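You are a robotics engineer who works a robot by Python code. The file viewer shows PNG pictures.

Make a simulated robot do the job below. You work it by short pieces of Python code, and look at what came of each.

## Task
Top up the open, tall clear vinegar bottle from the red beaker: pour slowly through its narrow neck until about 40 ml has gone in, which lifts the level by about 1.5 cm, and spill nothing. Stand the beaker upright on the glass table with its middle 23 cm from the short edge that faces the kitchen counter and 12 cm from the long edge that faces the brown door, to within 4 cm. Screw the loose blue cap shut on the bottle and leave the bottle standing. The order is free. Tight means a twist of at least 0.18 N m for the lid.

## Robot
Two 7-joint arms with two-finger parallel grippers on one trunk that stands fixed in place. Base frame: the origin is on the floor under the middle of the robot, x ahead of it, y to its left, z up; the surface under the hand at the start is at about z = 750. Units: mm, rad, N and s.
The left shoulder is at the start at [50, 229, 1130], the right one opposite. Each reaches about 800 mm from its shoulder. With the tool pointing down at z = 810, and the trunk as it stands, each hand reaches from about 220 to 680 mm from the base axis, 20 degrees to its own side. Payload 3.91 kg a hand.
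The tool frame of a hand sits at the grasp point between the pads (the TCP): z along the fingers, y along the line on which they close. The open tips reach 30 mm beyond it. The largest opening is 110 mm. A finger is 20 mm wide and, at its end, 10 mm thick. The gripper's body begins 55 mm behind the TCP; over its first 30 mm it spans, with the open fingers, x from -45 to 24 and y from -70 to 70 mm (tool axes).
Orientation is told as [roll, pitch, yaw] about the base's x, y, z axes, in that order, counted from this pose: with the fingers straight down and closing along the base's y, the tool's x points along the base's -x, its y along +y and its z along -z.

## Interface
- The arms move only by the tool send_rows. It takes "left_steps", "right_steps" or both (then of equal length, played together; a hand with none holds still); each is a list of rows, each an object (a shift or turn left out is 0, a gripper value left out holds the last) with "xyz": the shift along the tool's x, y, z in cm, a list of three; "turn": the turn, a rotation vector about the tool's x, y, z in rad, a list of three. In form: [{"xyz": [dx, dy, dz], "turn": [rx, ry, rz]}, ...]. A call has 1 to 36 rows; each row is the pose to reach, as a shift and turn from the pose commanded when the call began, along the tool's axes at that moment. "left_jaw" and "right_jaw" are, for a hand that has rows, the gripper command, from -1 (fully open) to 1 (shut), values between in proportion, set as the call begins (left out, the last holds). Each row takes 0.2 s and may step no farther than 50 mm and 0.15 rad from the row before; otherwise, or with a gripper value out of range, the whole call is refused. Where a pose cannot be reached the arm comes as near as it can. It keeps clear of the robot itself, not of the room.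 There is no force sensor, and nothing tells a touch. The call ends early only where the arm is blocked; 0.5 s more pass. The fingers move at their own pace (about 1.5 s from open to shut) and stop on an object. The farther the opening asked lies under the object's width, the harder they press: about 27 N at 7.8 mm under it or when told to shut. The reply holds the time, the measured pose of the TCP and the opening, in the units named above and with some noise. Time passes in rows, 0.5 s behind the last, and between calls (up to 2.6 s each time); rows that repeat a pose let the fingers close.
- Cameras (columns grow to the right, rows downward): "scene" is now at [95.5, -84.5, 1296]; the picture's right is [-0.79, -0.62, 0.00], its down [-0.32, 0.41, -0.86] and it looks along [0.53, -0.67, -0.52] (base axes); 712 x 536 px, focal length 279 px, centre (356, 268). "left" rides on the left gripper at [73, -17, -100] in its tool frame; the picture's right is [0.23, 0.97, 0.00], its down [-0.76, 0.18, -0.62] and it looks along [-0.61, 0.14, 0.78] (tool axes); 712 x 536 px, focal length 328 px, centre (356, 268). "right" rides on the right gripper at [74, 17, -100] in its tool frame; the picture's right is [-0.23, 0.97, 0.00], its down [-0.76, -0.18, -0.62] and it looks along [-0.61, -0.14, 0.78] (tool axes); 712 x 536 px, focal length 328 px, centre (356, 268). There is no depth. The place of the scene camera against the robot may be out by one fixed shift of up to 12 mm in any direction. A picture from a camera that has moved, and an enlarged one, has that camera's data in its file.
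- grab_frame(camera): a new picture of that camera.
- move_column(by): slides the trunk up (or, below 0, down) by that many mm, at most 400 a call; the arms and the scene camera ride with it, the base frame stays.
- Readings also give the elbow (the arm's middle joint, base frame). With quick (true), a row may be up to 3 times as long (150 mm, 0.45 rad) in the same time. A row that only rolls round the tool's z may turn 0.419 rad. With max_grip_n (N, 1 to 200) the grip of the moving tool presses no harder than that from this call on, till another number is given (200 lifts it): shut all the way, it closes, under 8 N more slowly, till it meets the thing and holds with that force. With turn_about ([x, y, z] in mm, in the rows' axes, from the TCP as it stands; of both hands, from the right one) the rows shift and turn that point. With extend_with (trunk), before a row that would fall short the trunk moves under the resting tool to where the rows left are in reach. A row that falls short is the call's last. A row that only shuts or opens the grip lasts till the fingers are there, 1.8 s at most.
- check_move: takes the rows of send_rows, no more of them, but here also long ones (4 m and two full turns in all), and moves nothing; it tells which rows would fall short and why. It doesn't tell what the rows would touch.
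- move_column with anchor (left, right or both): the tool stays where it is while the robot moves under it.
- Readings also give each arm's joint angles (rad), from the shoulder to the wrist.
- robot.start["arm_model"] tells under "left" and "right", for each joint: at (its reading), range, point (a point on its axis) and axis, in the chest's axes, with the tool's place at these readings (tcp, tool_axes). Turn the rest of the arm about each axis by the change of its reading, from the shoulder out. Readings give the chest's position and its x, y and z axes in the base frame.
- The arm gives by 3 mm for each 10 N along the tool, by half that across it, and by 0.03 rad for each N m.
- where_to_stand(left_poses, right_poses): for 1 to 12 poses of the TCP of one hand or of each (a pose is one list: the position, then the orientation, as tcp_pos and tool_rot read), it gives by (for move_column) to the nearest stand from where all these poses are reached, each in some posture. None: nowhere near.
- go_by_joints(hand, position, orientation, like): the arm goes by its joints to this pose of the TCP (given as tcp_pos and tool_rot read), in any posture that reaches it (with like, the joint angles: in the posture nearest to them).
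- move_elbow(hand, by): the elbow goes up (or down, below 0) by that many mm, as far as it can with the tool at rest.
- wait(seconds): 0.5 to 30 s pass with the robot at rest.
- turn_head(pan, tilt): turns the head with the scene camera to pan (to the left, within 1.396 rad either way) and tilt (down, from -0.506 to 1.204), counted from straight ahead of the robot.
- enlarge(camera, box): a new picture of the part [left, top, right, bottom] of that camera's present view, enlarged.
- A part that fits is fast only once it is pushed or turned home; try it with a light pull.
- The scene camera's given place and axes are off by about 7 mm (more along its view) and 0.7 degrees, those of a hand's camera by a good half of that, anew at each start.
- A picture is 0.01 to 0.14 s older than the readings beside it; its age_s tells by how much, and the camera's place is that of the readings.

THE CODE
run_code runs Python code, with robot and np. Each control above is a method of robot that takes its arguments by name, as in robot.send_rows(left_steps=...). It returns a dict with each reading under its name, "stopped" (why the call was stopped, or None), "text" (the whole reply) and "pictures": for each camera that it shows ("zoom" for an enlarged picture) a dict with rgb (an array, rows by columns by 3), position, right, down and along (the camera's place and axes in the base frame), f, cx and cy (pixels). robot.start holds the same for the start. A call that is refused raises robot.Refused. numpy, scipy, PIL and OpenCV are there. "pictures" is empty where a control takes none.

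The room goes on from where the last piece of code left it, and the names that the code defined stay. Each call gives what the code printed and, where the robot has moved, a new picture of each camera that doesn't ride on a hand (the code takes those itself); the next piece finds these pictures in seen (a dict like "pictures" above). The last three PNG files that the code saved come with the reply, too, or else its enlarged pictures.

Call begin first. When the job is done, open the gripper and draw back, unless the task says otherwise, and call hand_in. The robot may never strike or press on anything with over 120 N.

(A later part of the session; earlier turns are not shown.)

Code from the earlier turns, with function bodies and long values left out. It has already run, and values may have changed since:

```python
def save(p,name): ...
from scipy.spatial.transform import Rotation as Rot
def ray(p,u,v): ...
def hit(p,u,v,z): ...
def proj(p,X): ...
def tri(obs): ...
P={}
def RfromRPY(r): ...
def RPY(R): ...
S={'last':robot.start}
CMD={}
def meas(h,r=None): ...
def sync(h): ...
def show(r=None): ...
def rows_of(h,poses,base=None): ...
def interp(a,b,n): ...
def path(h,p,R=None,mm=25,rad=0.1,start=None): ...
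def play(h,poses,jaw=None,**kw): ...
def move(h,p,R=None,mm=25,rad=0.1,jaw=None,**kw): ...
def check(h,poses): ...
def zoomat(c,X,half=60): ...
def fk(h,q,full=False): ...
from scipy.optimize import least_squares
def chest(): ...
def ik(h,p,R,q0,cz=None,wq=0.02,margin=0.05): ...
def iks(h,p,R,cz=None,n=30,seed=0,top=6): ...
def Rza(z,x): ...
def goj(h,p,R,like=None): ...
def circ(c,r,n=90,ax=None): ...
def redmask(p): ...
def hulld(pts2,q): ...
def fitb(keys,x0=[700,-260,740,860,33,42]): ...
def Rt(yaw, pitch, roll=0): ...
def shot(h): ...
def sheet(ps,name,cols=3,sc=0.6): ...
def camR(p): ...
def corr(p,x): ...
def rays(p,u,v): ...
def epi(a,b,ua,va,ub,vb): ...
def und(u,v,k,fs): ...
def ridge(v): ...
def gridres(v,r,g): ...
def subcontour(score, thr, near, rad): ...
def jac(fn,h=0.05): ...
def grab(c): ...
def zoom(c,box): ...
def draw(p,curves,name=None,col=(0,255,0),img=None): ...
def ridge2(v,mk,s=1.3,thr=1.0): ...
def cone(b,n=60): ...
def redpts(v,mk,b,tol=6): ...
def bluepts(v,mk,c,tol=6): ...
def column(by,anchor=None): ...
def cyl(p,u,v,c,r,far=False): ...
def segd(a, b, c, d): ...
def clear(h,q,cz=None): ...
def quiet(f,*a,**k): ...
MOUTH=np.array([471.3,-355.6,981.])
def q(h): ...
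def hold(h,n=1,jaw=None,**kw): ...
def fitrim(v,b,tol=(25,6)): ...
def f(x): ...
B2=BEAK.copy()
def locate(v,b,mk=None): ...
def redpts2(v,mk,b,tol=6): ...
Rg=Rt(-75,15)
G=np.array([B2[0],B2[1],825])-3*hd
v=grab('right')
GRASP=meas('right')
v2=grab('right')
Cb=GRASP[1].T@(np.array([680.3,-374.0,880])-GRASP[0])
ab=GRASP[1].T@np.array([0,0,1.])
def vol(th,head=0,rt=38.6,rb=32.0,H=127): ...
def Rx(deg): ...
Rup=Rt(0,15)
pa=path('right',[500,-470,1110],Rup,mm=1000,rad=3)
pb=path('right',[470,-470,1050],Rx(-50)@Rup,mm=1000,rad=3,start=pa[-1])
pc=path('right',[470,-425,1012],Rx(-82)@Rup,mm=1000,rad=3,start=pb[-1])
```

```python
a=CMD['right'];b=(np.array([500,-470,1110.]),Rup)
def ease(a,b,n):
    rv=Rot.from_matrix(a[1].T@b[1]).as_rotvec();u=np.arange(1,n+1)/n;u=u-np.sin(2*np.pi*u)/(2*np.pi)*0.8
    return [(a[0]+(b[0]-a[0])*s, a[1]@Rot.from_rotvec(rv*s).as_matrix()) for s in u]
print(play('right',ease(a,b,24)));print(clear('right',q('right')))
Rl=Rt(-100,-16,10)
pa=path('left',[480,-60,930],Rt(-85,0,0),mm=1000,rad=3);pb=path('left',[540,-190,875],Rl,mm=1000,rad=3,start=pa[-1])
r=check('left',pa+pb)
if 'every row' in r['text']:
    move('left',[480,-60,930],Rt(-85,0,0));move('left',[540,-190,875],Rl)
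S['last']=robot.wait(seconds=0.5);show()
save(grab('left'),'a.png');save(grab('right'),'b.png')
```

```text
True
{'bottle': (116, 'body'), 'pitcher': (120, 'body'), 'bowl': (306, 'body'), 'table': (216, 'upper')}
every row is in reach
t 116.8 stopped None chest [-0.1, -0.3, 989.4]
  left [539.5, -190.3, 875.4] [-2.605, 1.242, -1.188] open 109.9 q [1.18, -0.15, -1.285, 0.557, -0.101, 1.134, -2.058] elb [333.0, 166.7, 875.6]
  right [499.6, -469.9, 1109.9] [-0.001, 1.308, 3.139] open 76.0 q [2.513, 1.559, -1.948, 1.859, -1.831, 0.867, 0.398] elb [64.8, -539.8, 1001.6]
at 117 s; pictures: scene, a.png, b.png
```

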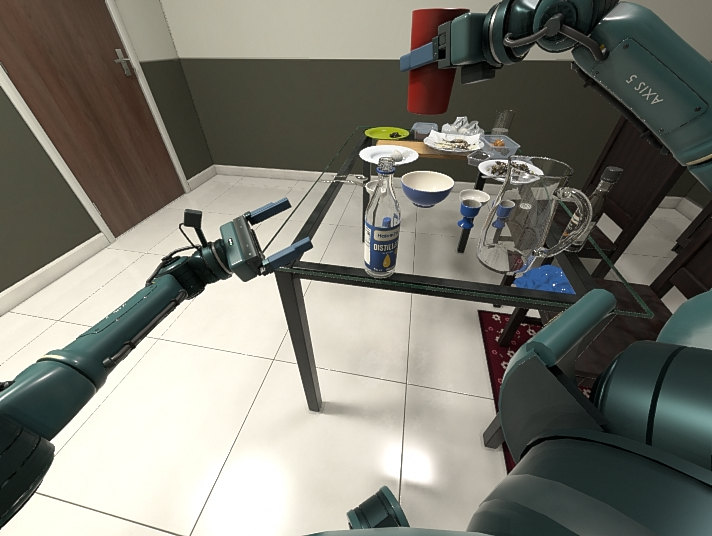

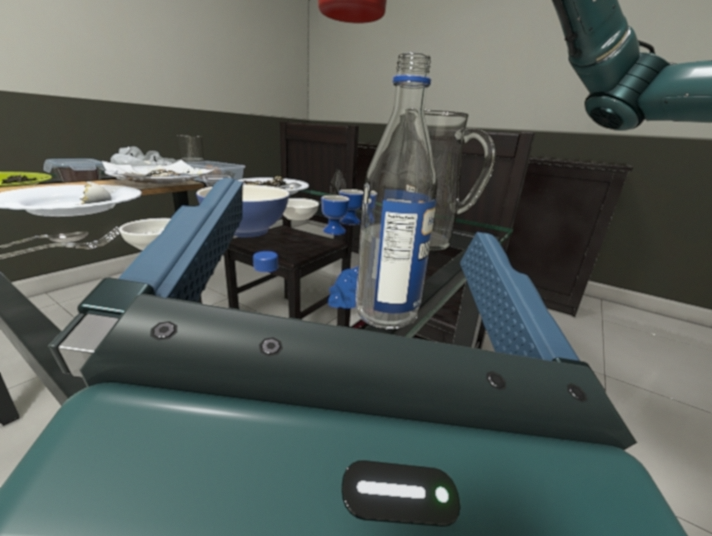

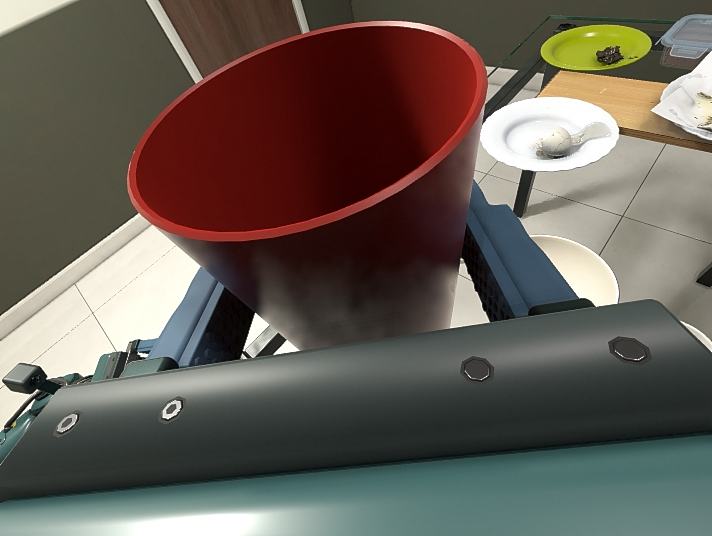

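```python
def lip_pose(lip,th):
    R=Rx(-th)@Rup
    n=R.T@(Rx(-th)@np.array([0,1.,0]));n=n-ab*(n@ab);n/=np.linalg.norm(n)
    return (np.array(lip,float)-R@(Cb+40.8*n),R)
def rimpts(pose,r=40.8,dz=0,n=180):
    p,R=pose;e1=np.cross(ab,[0,1,0]);e1/=np.linalg.norm(e1);e2=np.cross(ab,e1);t=np.linspace(0,2*np.pi,n,endpoint=False)
    return p+(Cb+ab*dz+r*(np.outer(np.cos(t),e1)+np.outer(np.sin(t),e2)))@R.T
b=lip_pose(MOUTH+[0,-35,45],55);print(b[0])
pa=ease(CMD['right'],b,26);r=check('right',pa)
if 'every row' in r['text']:
    print(play('right',pa));S['last']=robot.wait(seconds=1.0);show();print(clear('right',q('right')))
    m=meas('right');cur=[rimpts(m),rimpts(m,32.5,-130),circ(MOUTH,12.8)]
    draw(grab('right'),cur,'a.png');draw(zoomat('left',MOUTH+[0,0,40],75),cur,'b.png');draw(zoomat('scene',MOUTH+[0,-30,30],50),cur,'c.png')
```

```text
[ 466.63307044 -459.64915972 1026.95931333]
every row is in reach
True
t 123.2 stopped None chest [-1.0, 0.4, 984.4]
  left [539.6, -190.1, 875.3] [-2.605, 1.244, -1.186] open 109.9 q [1.183, -0.145, -1.285, 0.567, -0.101, 1.127, -2.054] elb [337.2, 164.9, 876.7]
  right [467.2, -459.6, 1026.2] [1.395, 0.591, -1.889] open 76.0 q [2.358, 1.761, -2.016, 2.217, -2.51, 0.866, -0.019] elb [27.1, -538.8, 951.0]
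{'bottle': (53, 'body'), 'pitcher': (88, 'body'), 'bowl': (279, 'body'), 'table': (186, 'upper')}
at 123 s; pictures: scene, a.png, b.png, c.png
```

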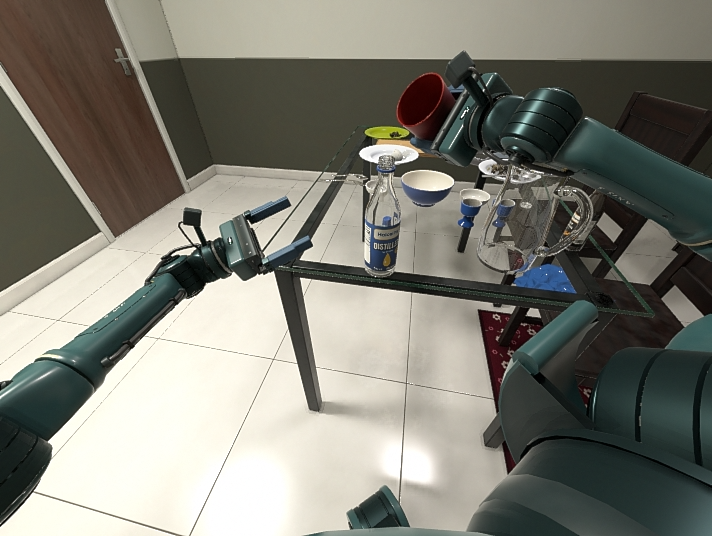

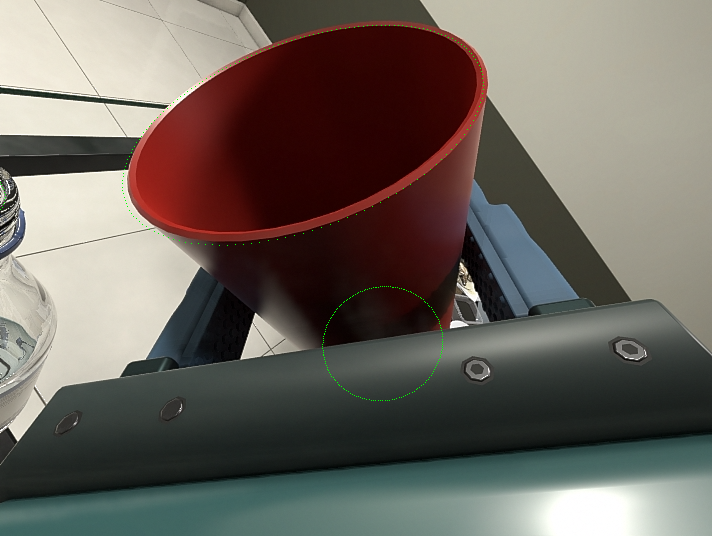

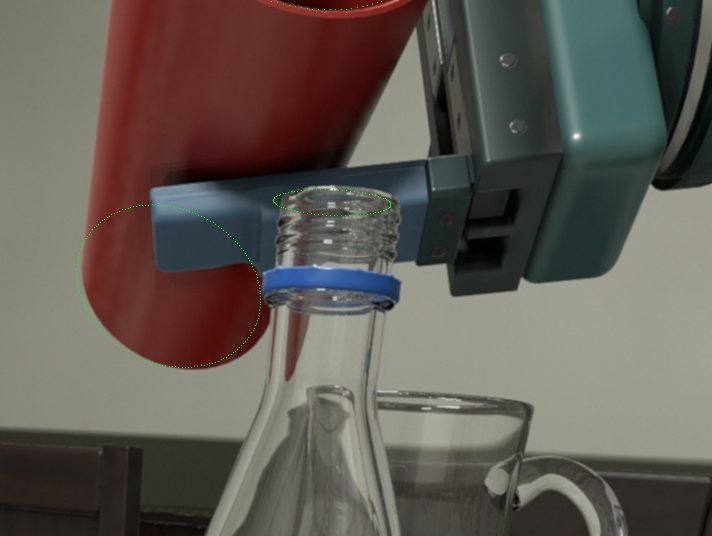

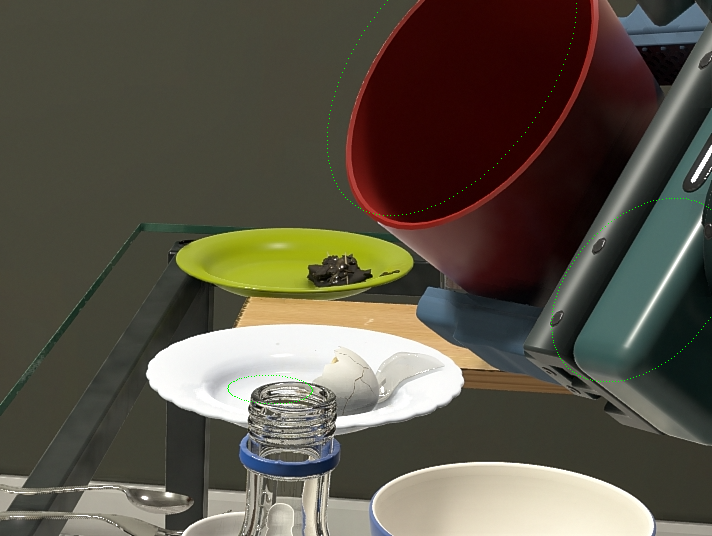

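```python
b=lip_pose(MOUTH+[0,-5,13],66)
print(play('right',ease(CMD['right'],b,16)));S['last']=robot.wait(seconds=1.0);show()
def views3(tag=None,overlay=True):
    m=meas('right');cur=[rimpts(m),circ(MOUTH,12.8)] if overlay else []
    a=zoomat('right',MOUTH+[0,0,10],95);b=zoomat('left',MOUTH+[0,0,8],45);c=zoomat('scene',MOUTH+[0,-5,5],45)
    draw(a,cur,'a.png');draw(b,cur,'b.png');draw(c,cur,'c.png');return a,b,c
A3=views3()
```

```text
True
t 128.0 stopped None chest [-1.0, 0.4, 984.4]
  left [539.6, -190.2, 875.3] [-2.605, 1.244, -1.186] open 109.9 q [1.183, -0.145, -1.285, 0.567, -0.101, 1.127, -2.054] elb [337.2, 164.9, 876.7]
  right [467.0, -428.3, 1006.8] [1.453, 0.403, -1.861] open 76.0 q [2.29, 1.716, -2.068, 2.313, -2.752, 0.93, 0.038] elb [38.3, -536.0, 958.4]
at 128 s; pictures: scene, a.png, b.png, c.png
```

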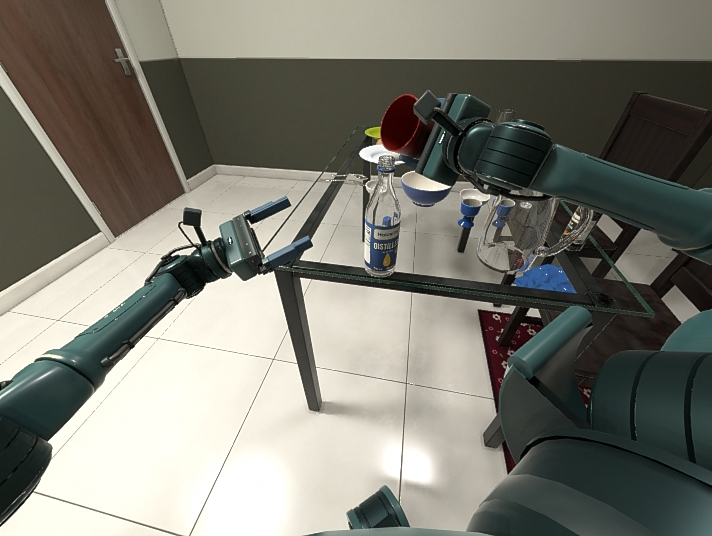

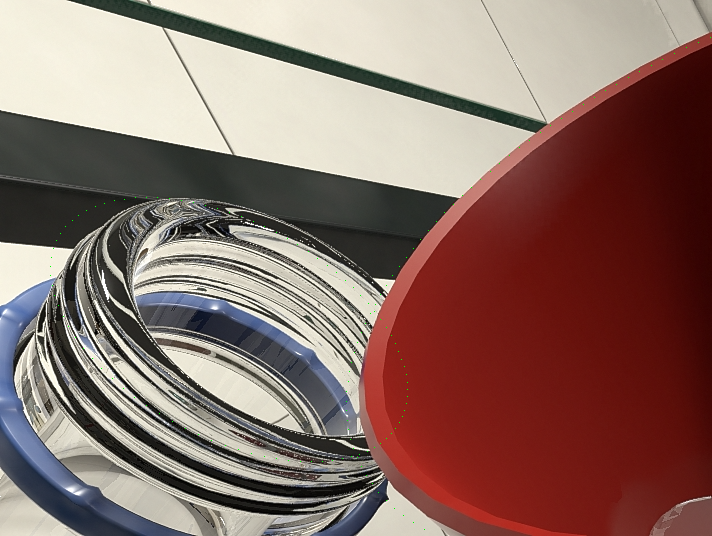

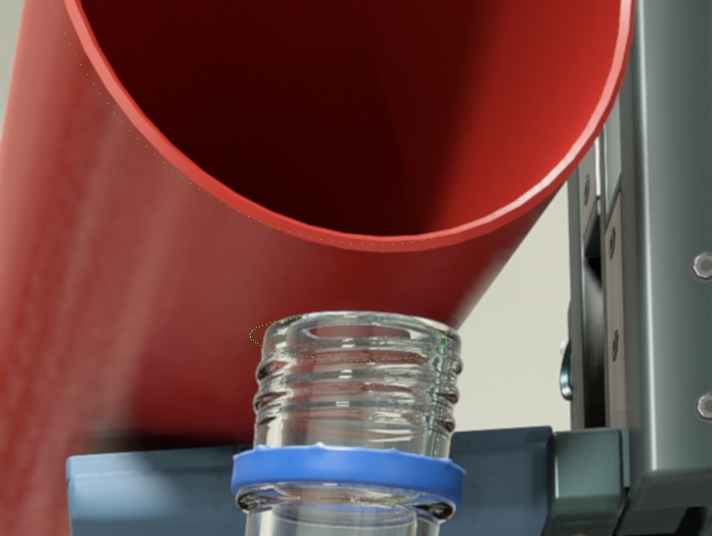

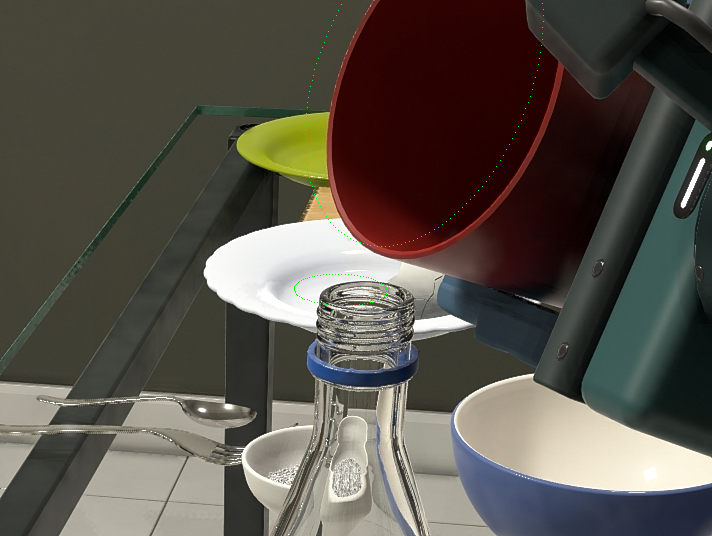

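```python
LIP=MOUTH+[-0.3,-3.7,7.8]
b=lip_pose(LIP,69)
print(play('right',ease(CMD['right'],b,12)));S['last']=robot.wait(seconds=1.0)
def lipnow():
    p,R=meas('right');a=R@ab;n=np.array([0,0,-1.]);n=n-a*(n@a);n/=np.linalg.norm(n)
    return p+R@Cb+40.8*n,np.degrees(np.arccos(a[2])),a,n
l,th,a,n=lipnow();print((l-MOUTH).round(1),th)
def rview():
    l,th,a,n=lipnow();v=zoom('right',[20,90,260,270])
    ticks=[l-2.2*n-s_*a-0.052*s_*n for s_ in(0,5,10,15,20,25,30)]
    return v,ticks
v,t=rview();draw(v,t,'a.png')
m=meas('right');cur=[rimpts(m),circ(MOUTH,12.8)]
draw(zoomat('left',MOUTH+[0,0,8],45),cur,'b.png')
P['lvA']=zoomat('left',[471,-356,850],45);save(P['lvA'],'c.png')
```

```text
True
[ 0.2 -2.6  6.9] 68.76484842928726
at 131 s; pictures: scene, a.png, b.png, c.png
```

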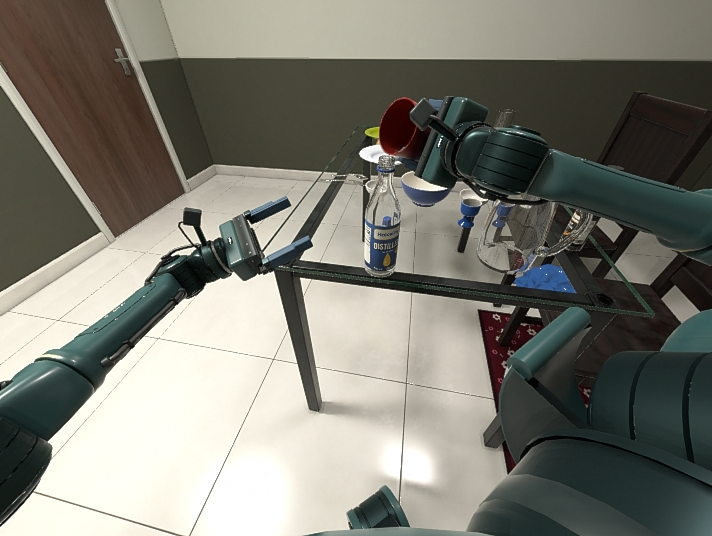

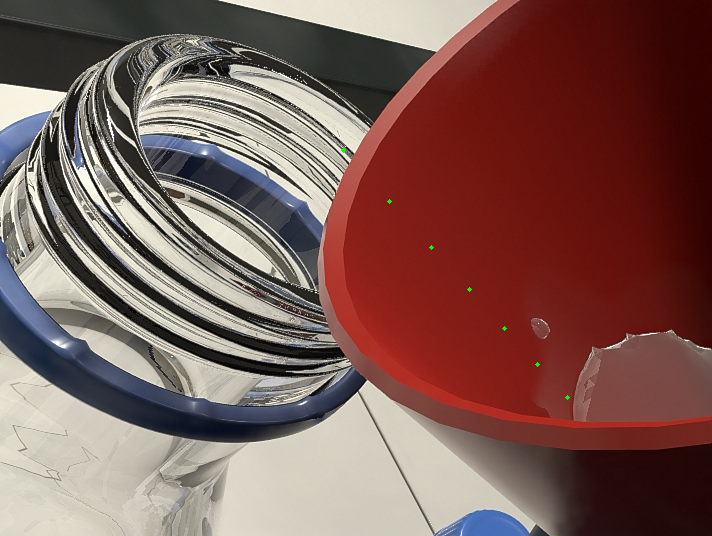

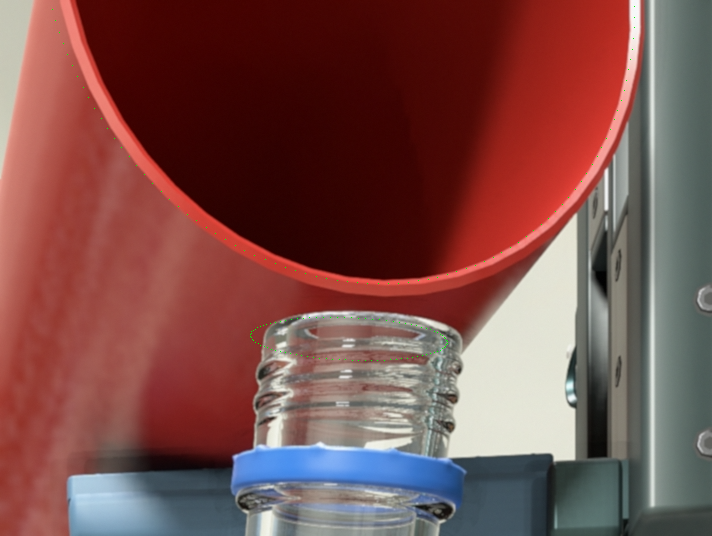

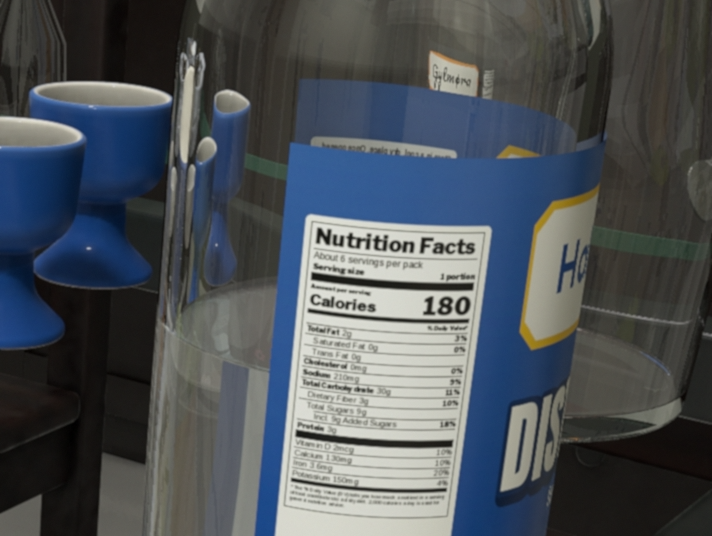

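```python
print(vol(68.8,-9.7),vol(68.8,-9.7,H=120,rb=32.4))
p=P['lvA'];print('level0',cyl(p,270,371,MOUTH,30),cyl(p,200,352,MOUTH,30),'label top',cyl(p,291,143,MOUTH,31.5))
TH=69.
def tilt(th,rate=0.2,lip=None):
    global TH,LIP
    lip=LIP if lip is None else np.array(lip,float)
    n=max(1,int(np.ceil(abs(th-TH)/rate-1e-6)))
    ps=[lip_pose(LIP+(lip-LIP)*u,TH+(th-TH)*u) for u in np.arange(1,n+1)/n]
    ok=play('right',ps);TH=th;LIP=lip
    l,t,_,_=lipnow();print('t',S['last']['time'],'ok',ok,'lip',(l-MOUTH).round(1),'tilt',round(t,2),'open',S['last']['right_opening'])
ims=[]
for th in(70.5,72):
    tilt(th,0.25);v,t=rview();ims.append({'rgb':draw(v,t)})
sheet(ims,'a.png',2,1.0)
```

```text
68.07478812815084 57.328382903277
level0 [ 490.41726405 -332.4800905   840.3590155 ] [ 498.5231165  -342.9943692   839.97019532] label top [ 490.88566971 -330.92913577  873.94185183]
t 132.7 ok True lip [-0.  -3.2  6.7] tilt 70.2 open 76.0
t 134.4 ok True lip [-2.  -2.5  6.9] tilt 71.85 open 76.0
at 135 s; pictures: scene, a.png
```

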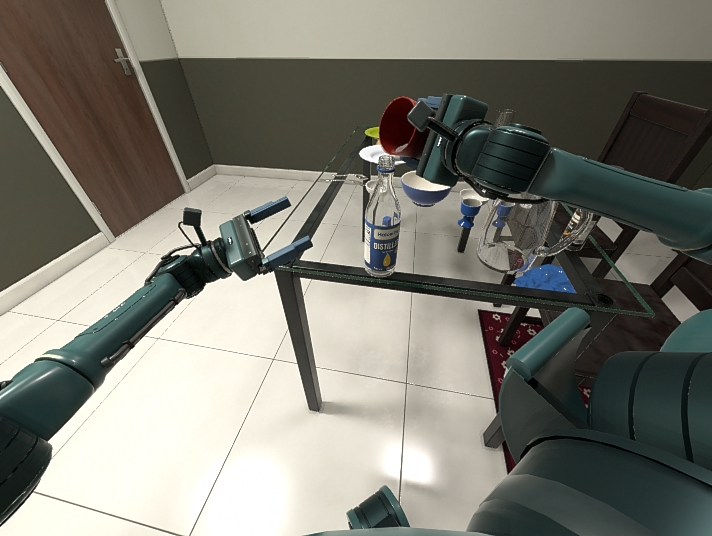

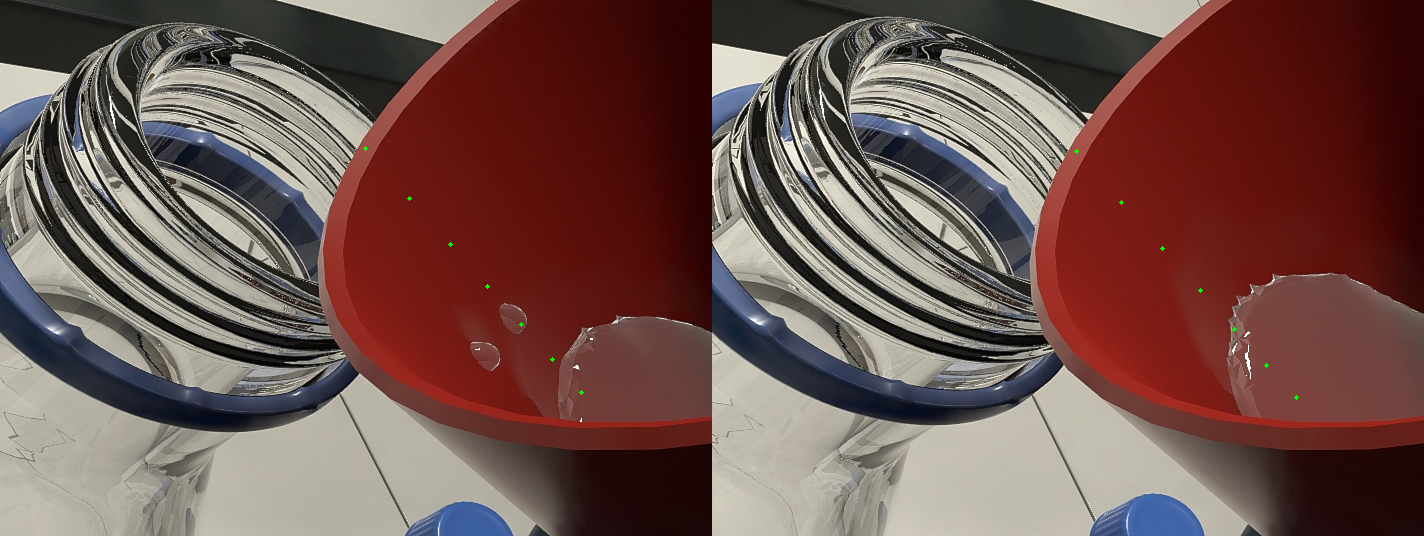

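```python
ims=[]
for th in(73.2,74.4):
    tilt(th,0.2);v,t=rview();ims.append({'rgb':draw(v,t)})
sheet(ims,'a.png',2,1.0)
save(zoomat('scene',MOUTH+[0,-10,5],45),'b.png')
save(zoomat('left',MOUTH+[0,0,0],45),'c.png')
```

```text
t 136.9 ok True lip [-0.3 -3.9  8.4] tilt 73.24 open 76.0
t 138.5 ok True lip [ 0.6 -3.7  7.2] tilt 74.38 open 76.0
at 140 s; pictures: scene, a.png, b.png, c.png
```

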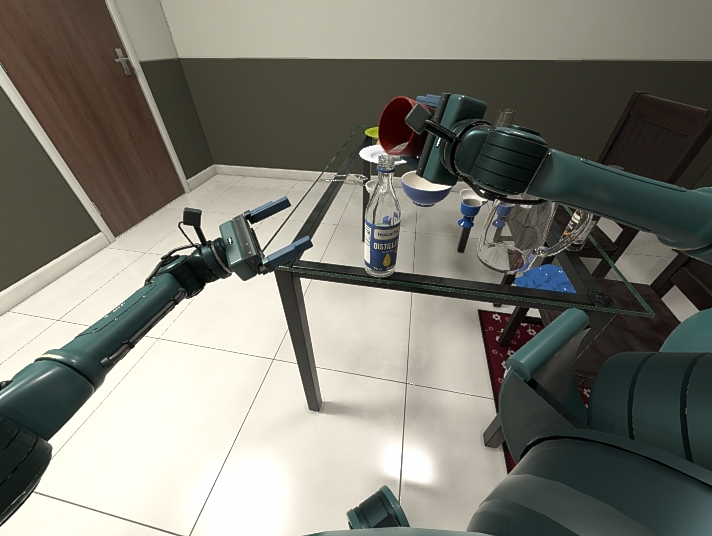

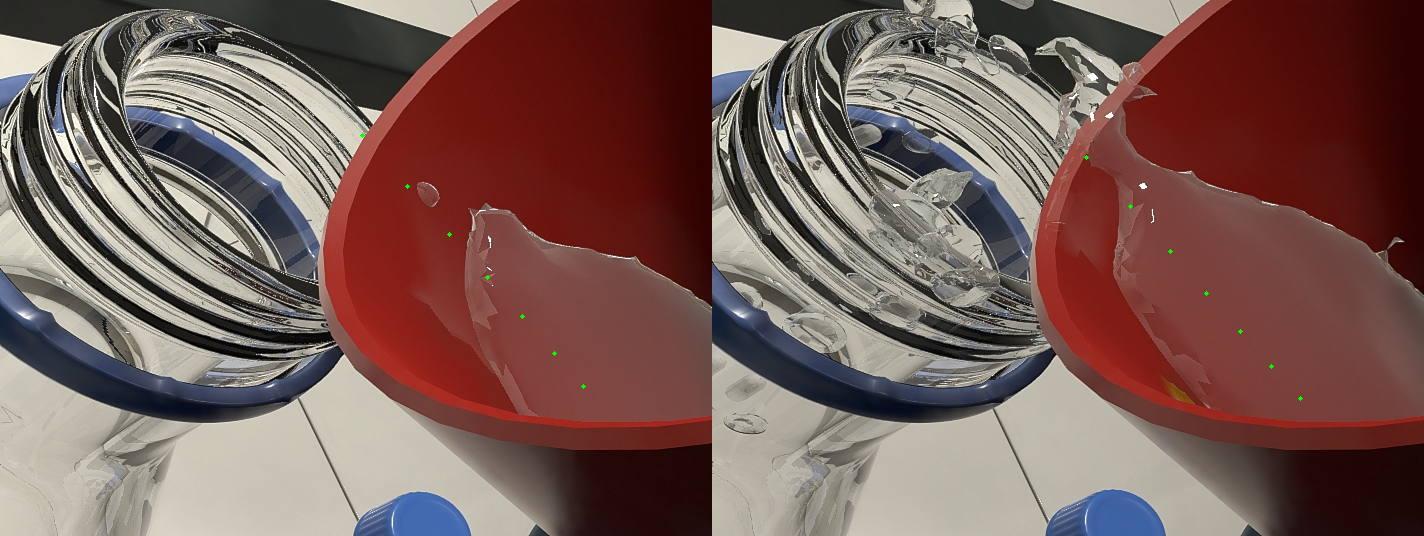

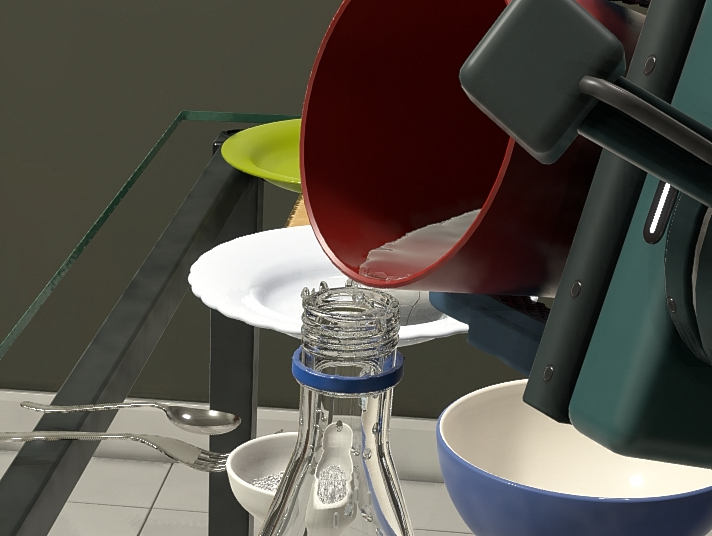

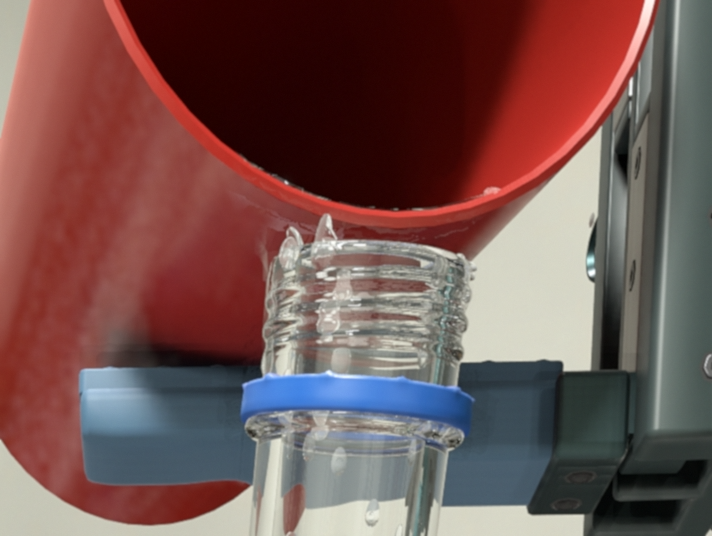

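```python
v=zoom('right',[20,50,260,230]);save(v,'a.png')
sheet([zoomat('left',MOUTH+[0,0,0],45),zoomat('scene',MOUTH+[0,-10,5],45)],'b.png',2,1.0)
sheet([zoomat('left',[471,-356,850],45),zoomat('scene',[471,-356,850],90)],'c.png',2,1.0)
```

```text
at 142 s; pictures: a.png, b.png, c.png
```

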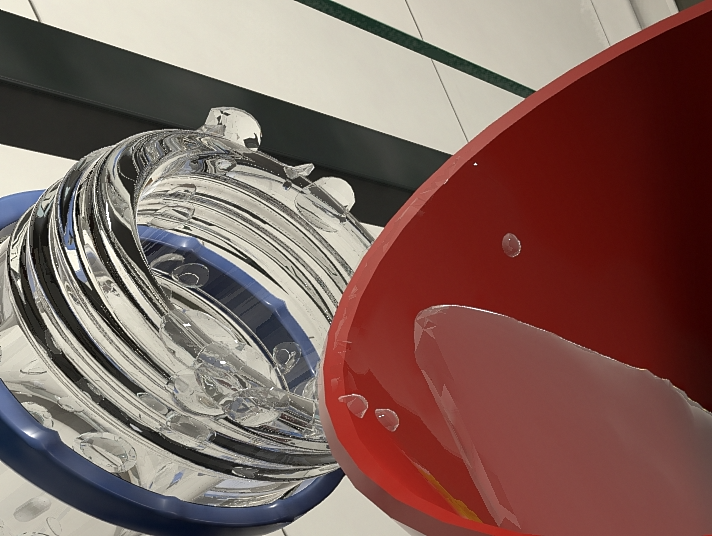

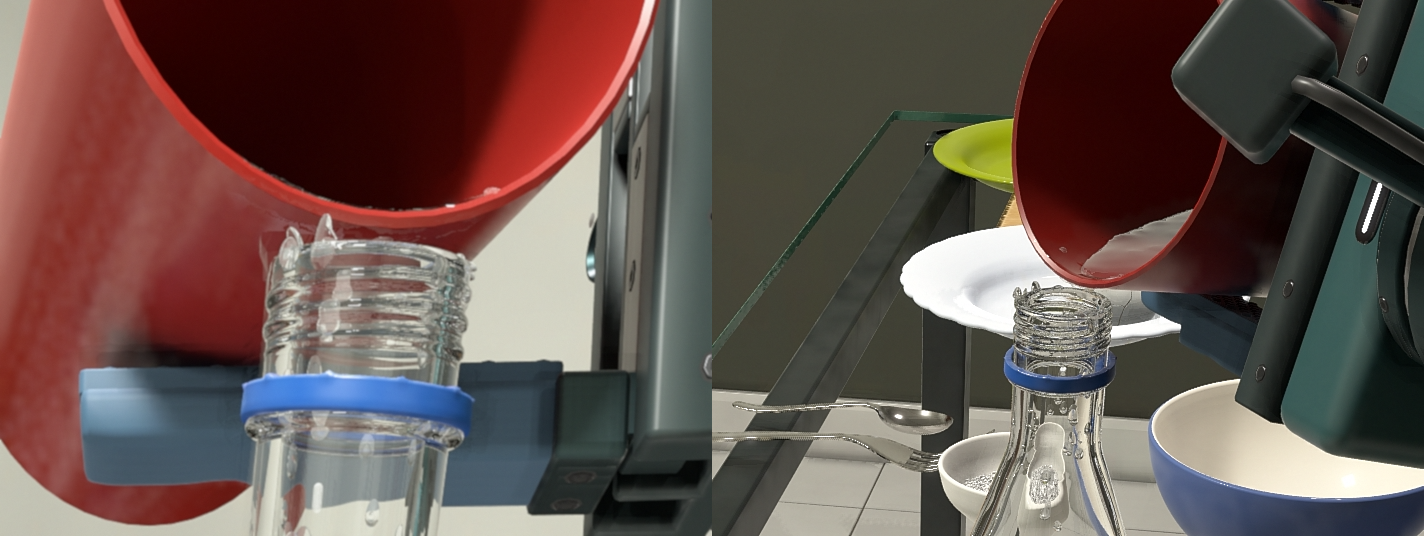

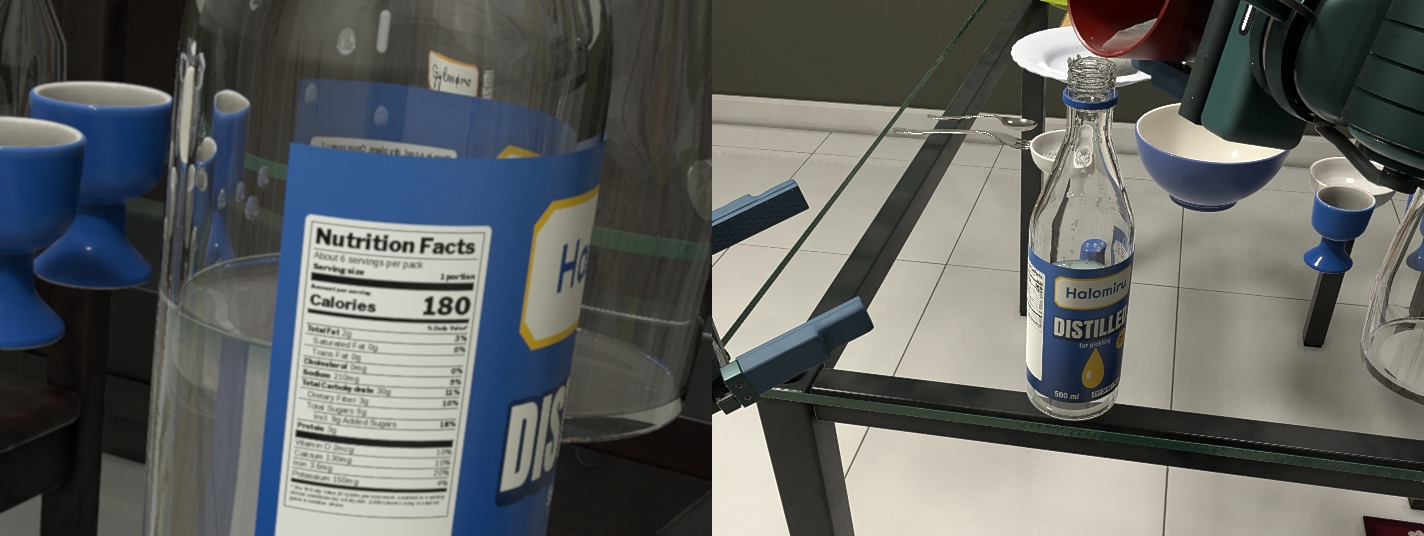

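```python
c0=None
# mouth centre as seen in this same picture
pts=np.array([[88,200],[150,133],[205,131],[290,172],[365,240],[95,275],[150,362],[240,415]],float)
def f(x): return hulld(proj(v,circ([x[0],x[1],982.3],12.8,180)),pts)
s=least_squares(f,MOUTH[:2],jac=jac(f));print(s.x,s.fun.round(1));mc=np.r_[s.x,982.3]
for uv in[(232,130),(300,172),(335,195),(185,335),(220,375),(255,400),(195,392),(185,430)]: print(uv,(hit(v,*uv,983.5)-mc).round(1))
l,th,a,n=lipnow();print('lip rel',(l-mc).round(1))
def onplane(p,u,v_,o_,n_):
    o,d=ray(p,u,v_);return o+d*((o_-o)@n_)/(d@n_)
for uv in[(470,160),(440,180),(420,205),(360,270),(345,310),(335,370)]: print(uv,(onplane(v,*uv,l,a)-mc).round(1))
p=P['lvA'];print('level',cyl(p,270,345,MOUTH,30))
draw(v,[circ(mc,12.8),circ(mc,10),l,mc],'a.png')
save(zoomat('left',[471,-356,770],70),'b.png')
save(zoomat('scene',[471,-356,760],45),'c.png')
```

```text
[ 471.62267428 -356.3008434 ] [-9.5  1.9 10.4  8.3  5.7  3.5 14.2  6.3]
(232, 130) [11.2  8.2  1.2]
(300, 172) [12.9  3.1  1.2]
(335, 195) [13.7  0.1  1.2]
(185, 335) [-10.7   3.1   1.2]
(220, 375) [-12.    0.1   1.2]
(255, 400) [-12.2  -2.5   1.2]
(195, 392) [-14.8   0.8   1.2]
(185, 430) [-18.2   0.1   1.2]
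lip rel [ 0.3 -3.   5.9]
(470, 160) [18.1 -4.6 11.4]
(440, 180) [15.6 -4.   9.1]
(420, 205) [11.6 -3.7  8.4]
(360, 270) [ 2.4 -3.   5.8]
(345, 310) [-3.7 -3.2  6.6]
(335, 370) [-12.2  -3.8   8.9]
level [ 490.70899721 -332.72444914  844.23482516]
at 142 s; pictures: a.png, b.png, c.png
```

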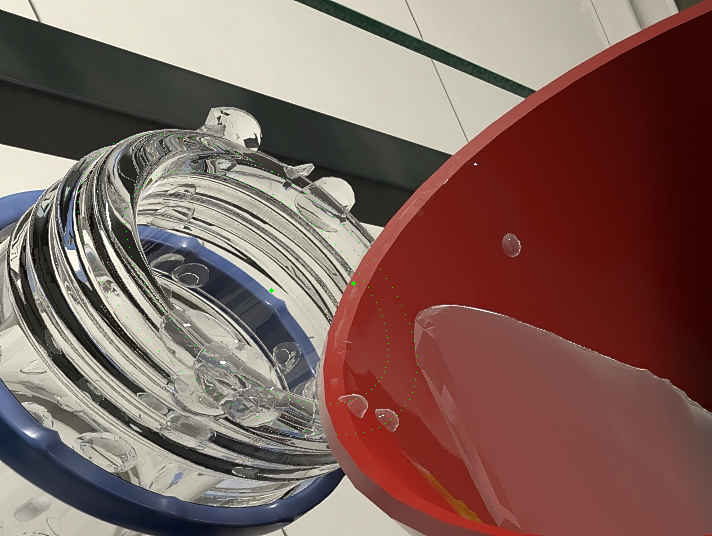

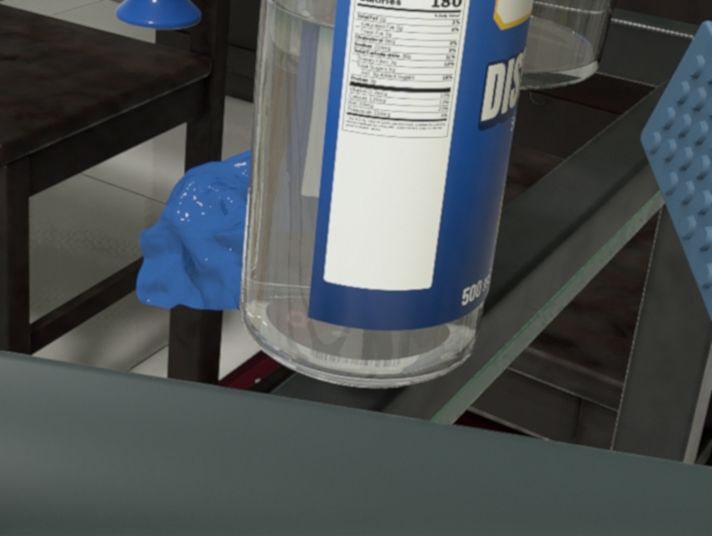

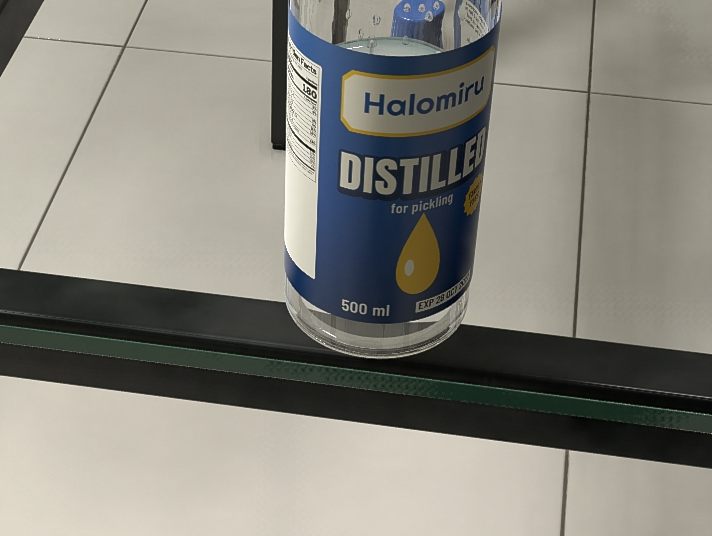

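```python
ims=[];ims2=[]
def lvl(): return zoom('left',[350,165,470,255])
for th,lip in((74.8,LIP+[0,0,-1]),(75.2,None)):
    tilt(th,0.04,lip);ims.append(zoom('right',[20,50,260,230]))
sheet(ims,'a.png',2,1.0)
P['lvB']=zoomat('left',[471,-356,850],45)
sheet([zoomat('left',MOUTH+[0,0,0],45),P['lvB']],'b.png',2,1.0)
```

```text
t 143.8 ok True lip [ 0.8 -3.7  6.4] tilt 74.8 open 76.0
t 146.0 ok True lip [ 0.8 -3.7  6.3] tilt 74.79 open 76.0
at 146 s; pictures: scene, a.png, b.png
```

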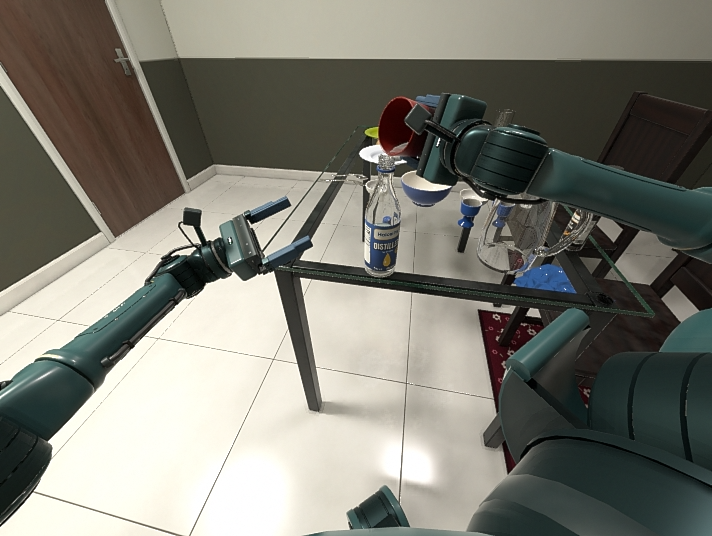

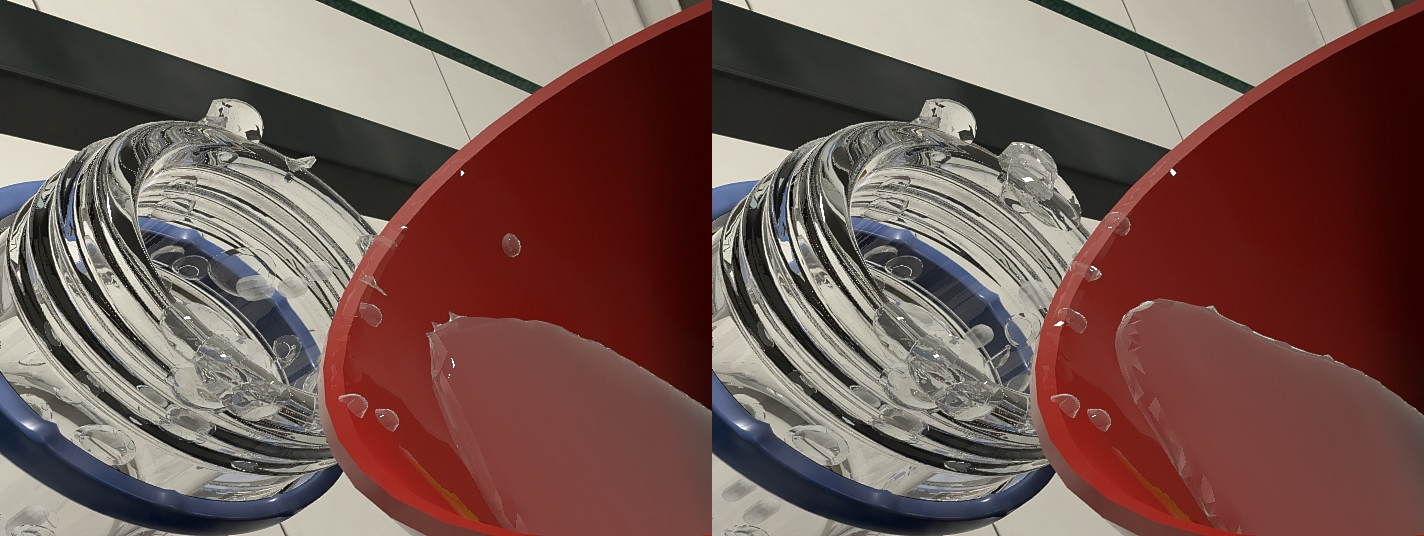

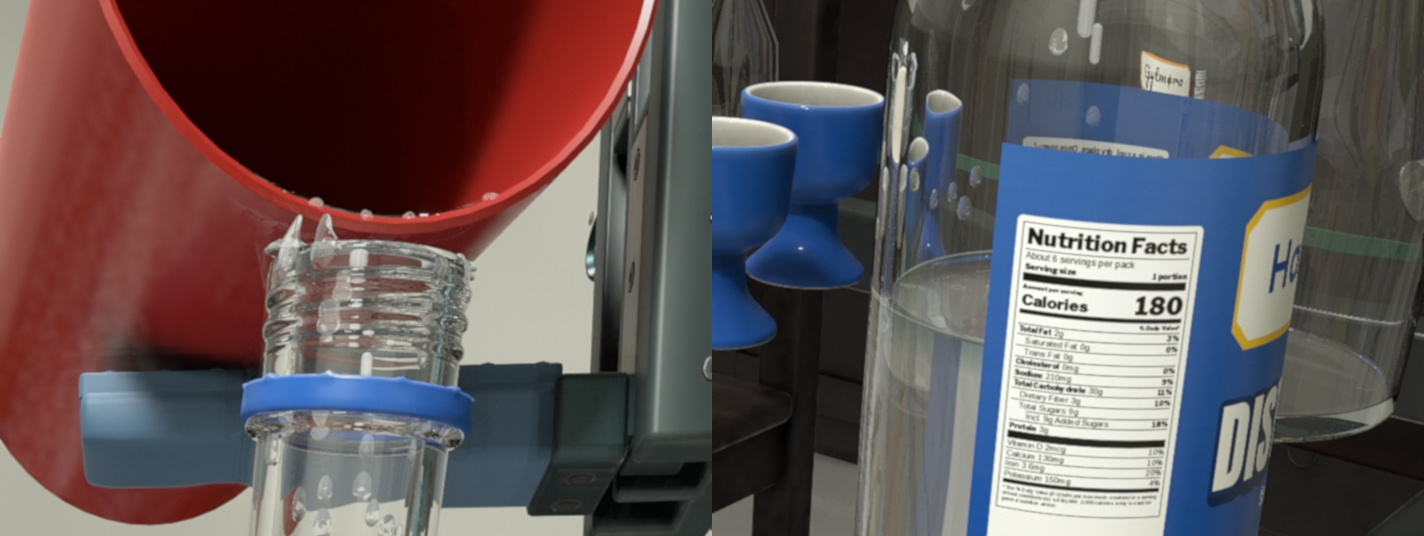

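```python
SP={'k':0}
def spin_pose(lip,th,sp):
    p,R=lip_pose(lip,th);c=p+R@Cb
    R2=R@Rot.from_rotvec(ab*np.radians(sp)).as_matrix()
    return (c-R2@Cb,R2)
def tri_w(k,step=0.65,n=4):
    k=(k+n)%(4*n);return step*((k-n) if k<=2*n else (3*n-k))
def tilt2(th,n,lip=None):
    global TH,LIP
    lip=LIP if lip is None else np.array(lip,float);ps=[]
    for u in np.arange(1,n+1)/n:
        SP['k']+=1;ps.append(spin_pose(LIP+(lip-LIP)*u,TH+(th-TH)*u,tri_w(SP['k'])))
    ok=play('right',ps);TH=th;LIP=lip
    l,t,_,_=lipnow();print('t',S['last']['time'],'ok',ok,'lip',(l-MOUTH).round(1),'cmd',(LIP-MOUTH).round(1),'tilt',round(t,2),'cmd',th)
TH=74.8;ims=[]
for th,lip in((75.05,MOUTH+[-1.5,-3.5,7.0]),(75.4,None)):
    tilt2(th,8,lip);ims.append(zoom('right',[20,50,260,230]))
sheet(ims,'a.png',2,1.0)
P['lvB']=zoomat('left',[471,-356,850],45)
sheet([zoomat('left',MOUTH+[0,0,0],45),P['lvB']],'b.png',2,1.0)
```

```text
t 147.9 ok True lip [-2.4 -4.7  5.9] cmd [-1.5 -3.5  7. ] tilt 74.92 cmd 75.05
t 150.0 ok True lip [-0.8 -2.8  6.3] cmd [-1.5 -3.5  7. ] tilt 75.5 cmd 75.4
at 151 s; pictures: scene, a.png, b.png
```

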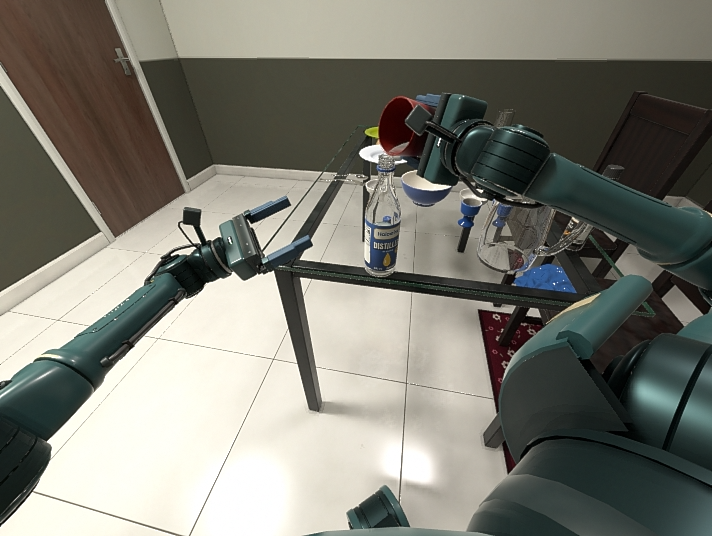

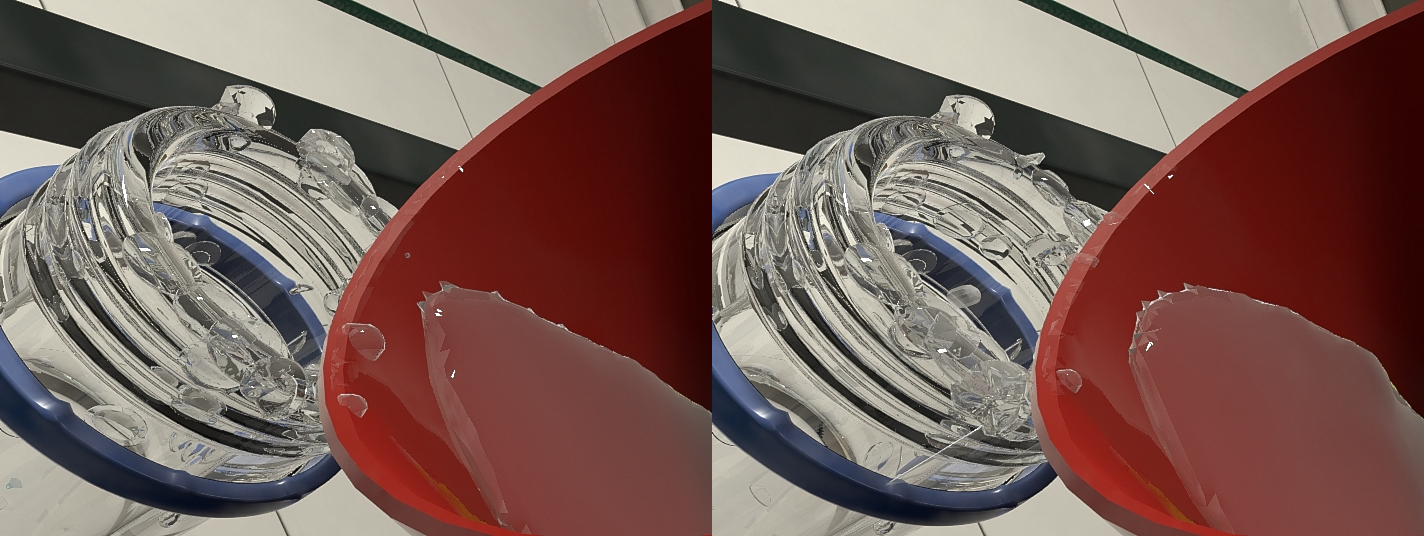

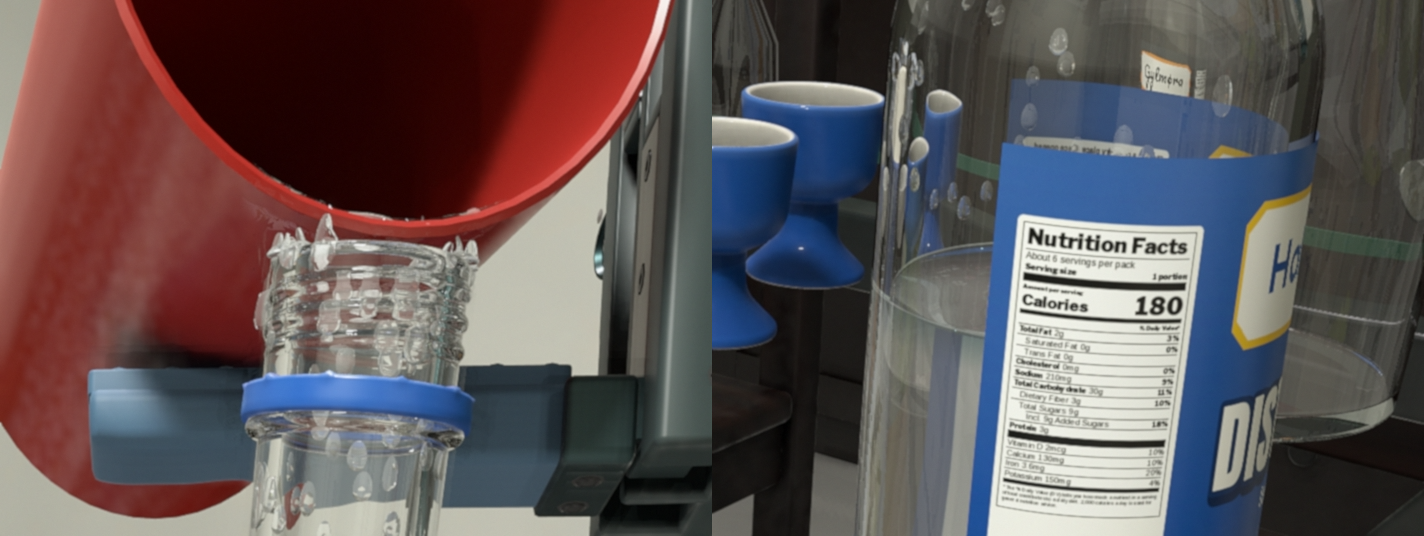

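```python
show()
sheet([zoomat('left',[471,-356,940],70),zoomat('left',[471,-356,780],70)],'a.png',2,1.0)
sheet([zoomat('scene',[471,-356,950],45),zoomat('scene',[471,-356,770],55)],'b.png',2,1.0)
sheet([grab('right'),zoom('right',[0,100,260,400])],'c.png',2,1.0)
```

```text
t 150.0 stopped None chest [-0.3, 0.4, 984.4]
  left [539.6, -190.1, 875.4] [-2.605, 1.244, -1.186] open 109.9 q [1.183, -0.143, -1.283, 0.571, -0.101, 1.126, -2.053] elb [332.8, 165.6, 875.2]
  right [466.0, -422.7, 1012.4] [1.509, 0.245, -1.838] open 76.0 q [2.738, 1.78, -2.477, 2.335, -2.806, 0.974, -0.183] elb [41.9, -534.1, 931.0]
at 152 s; pictures: a.png, b.png, c.png
```

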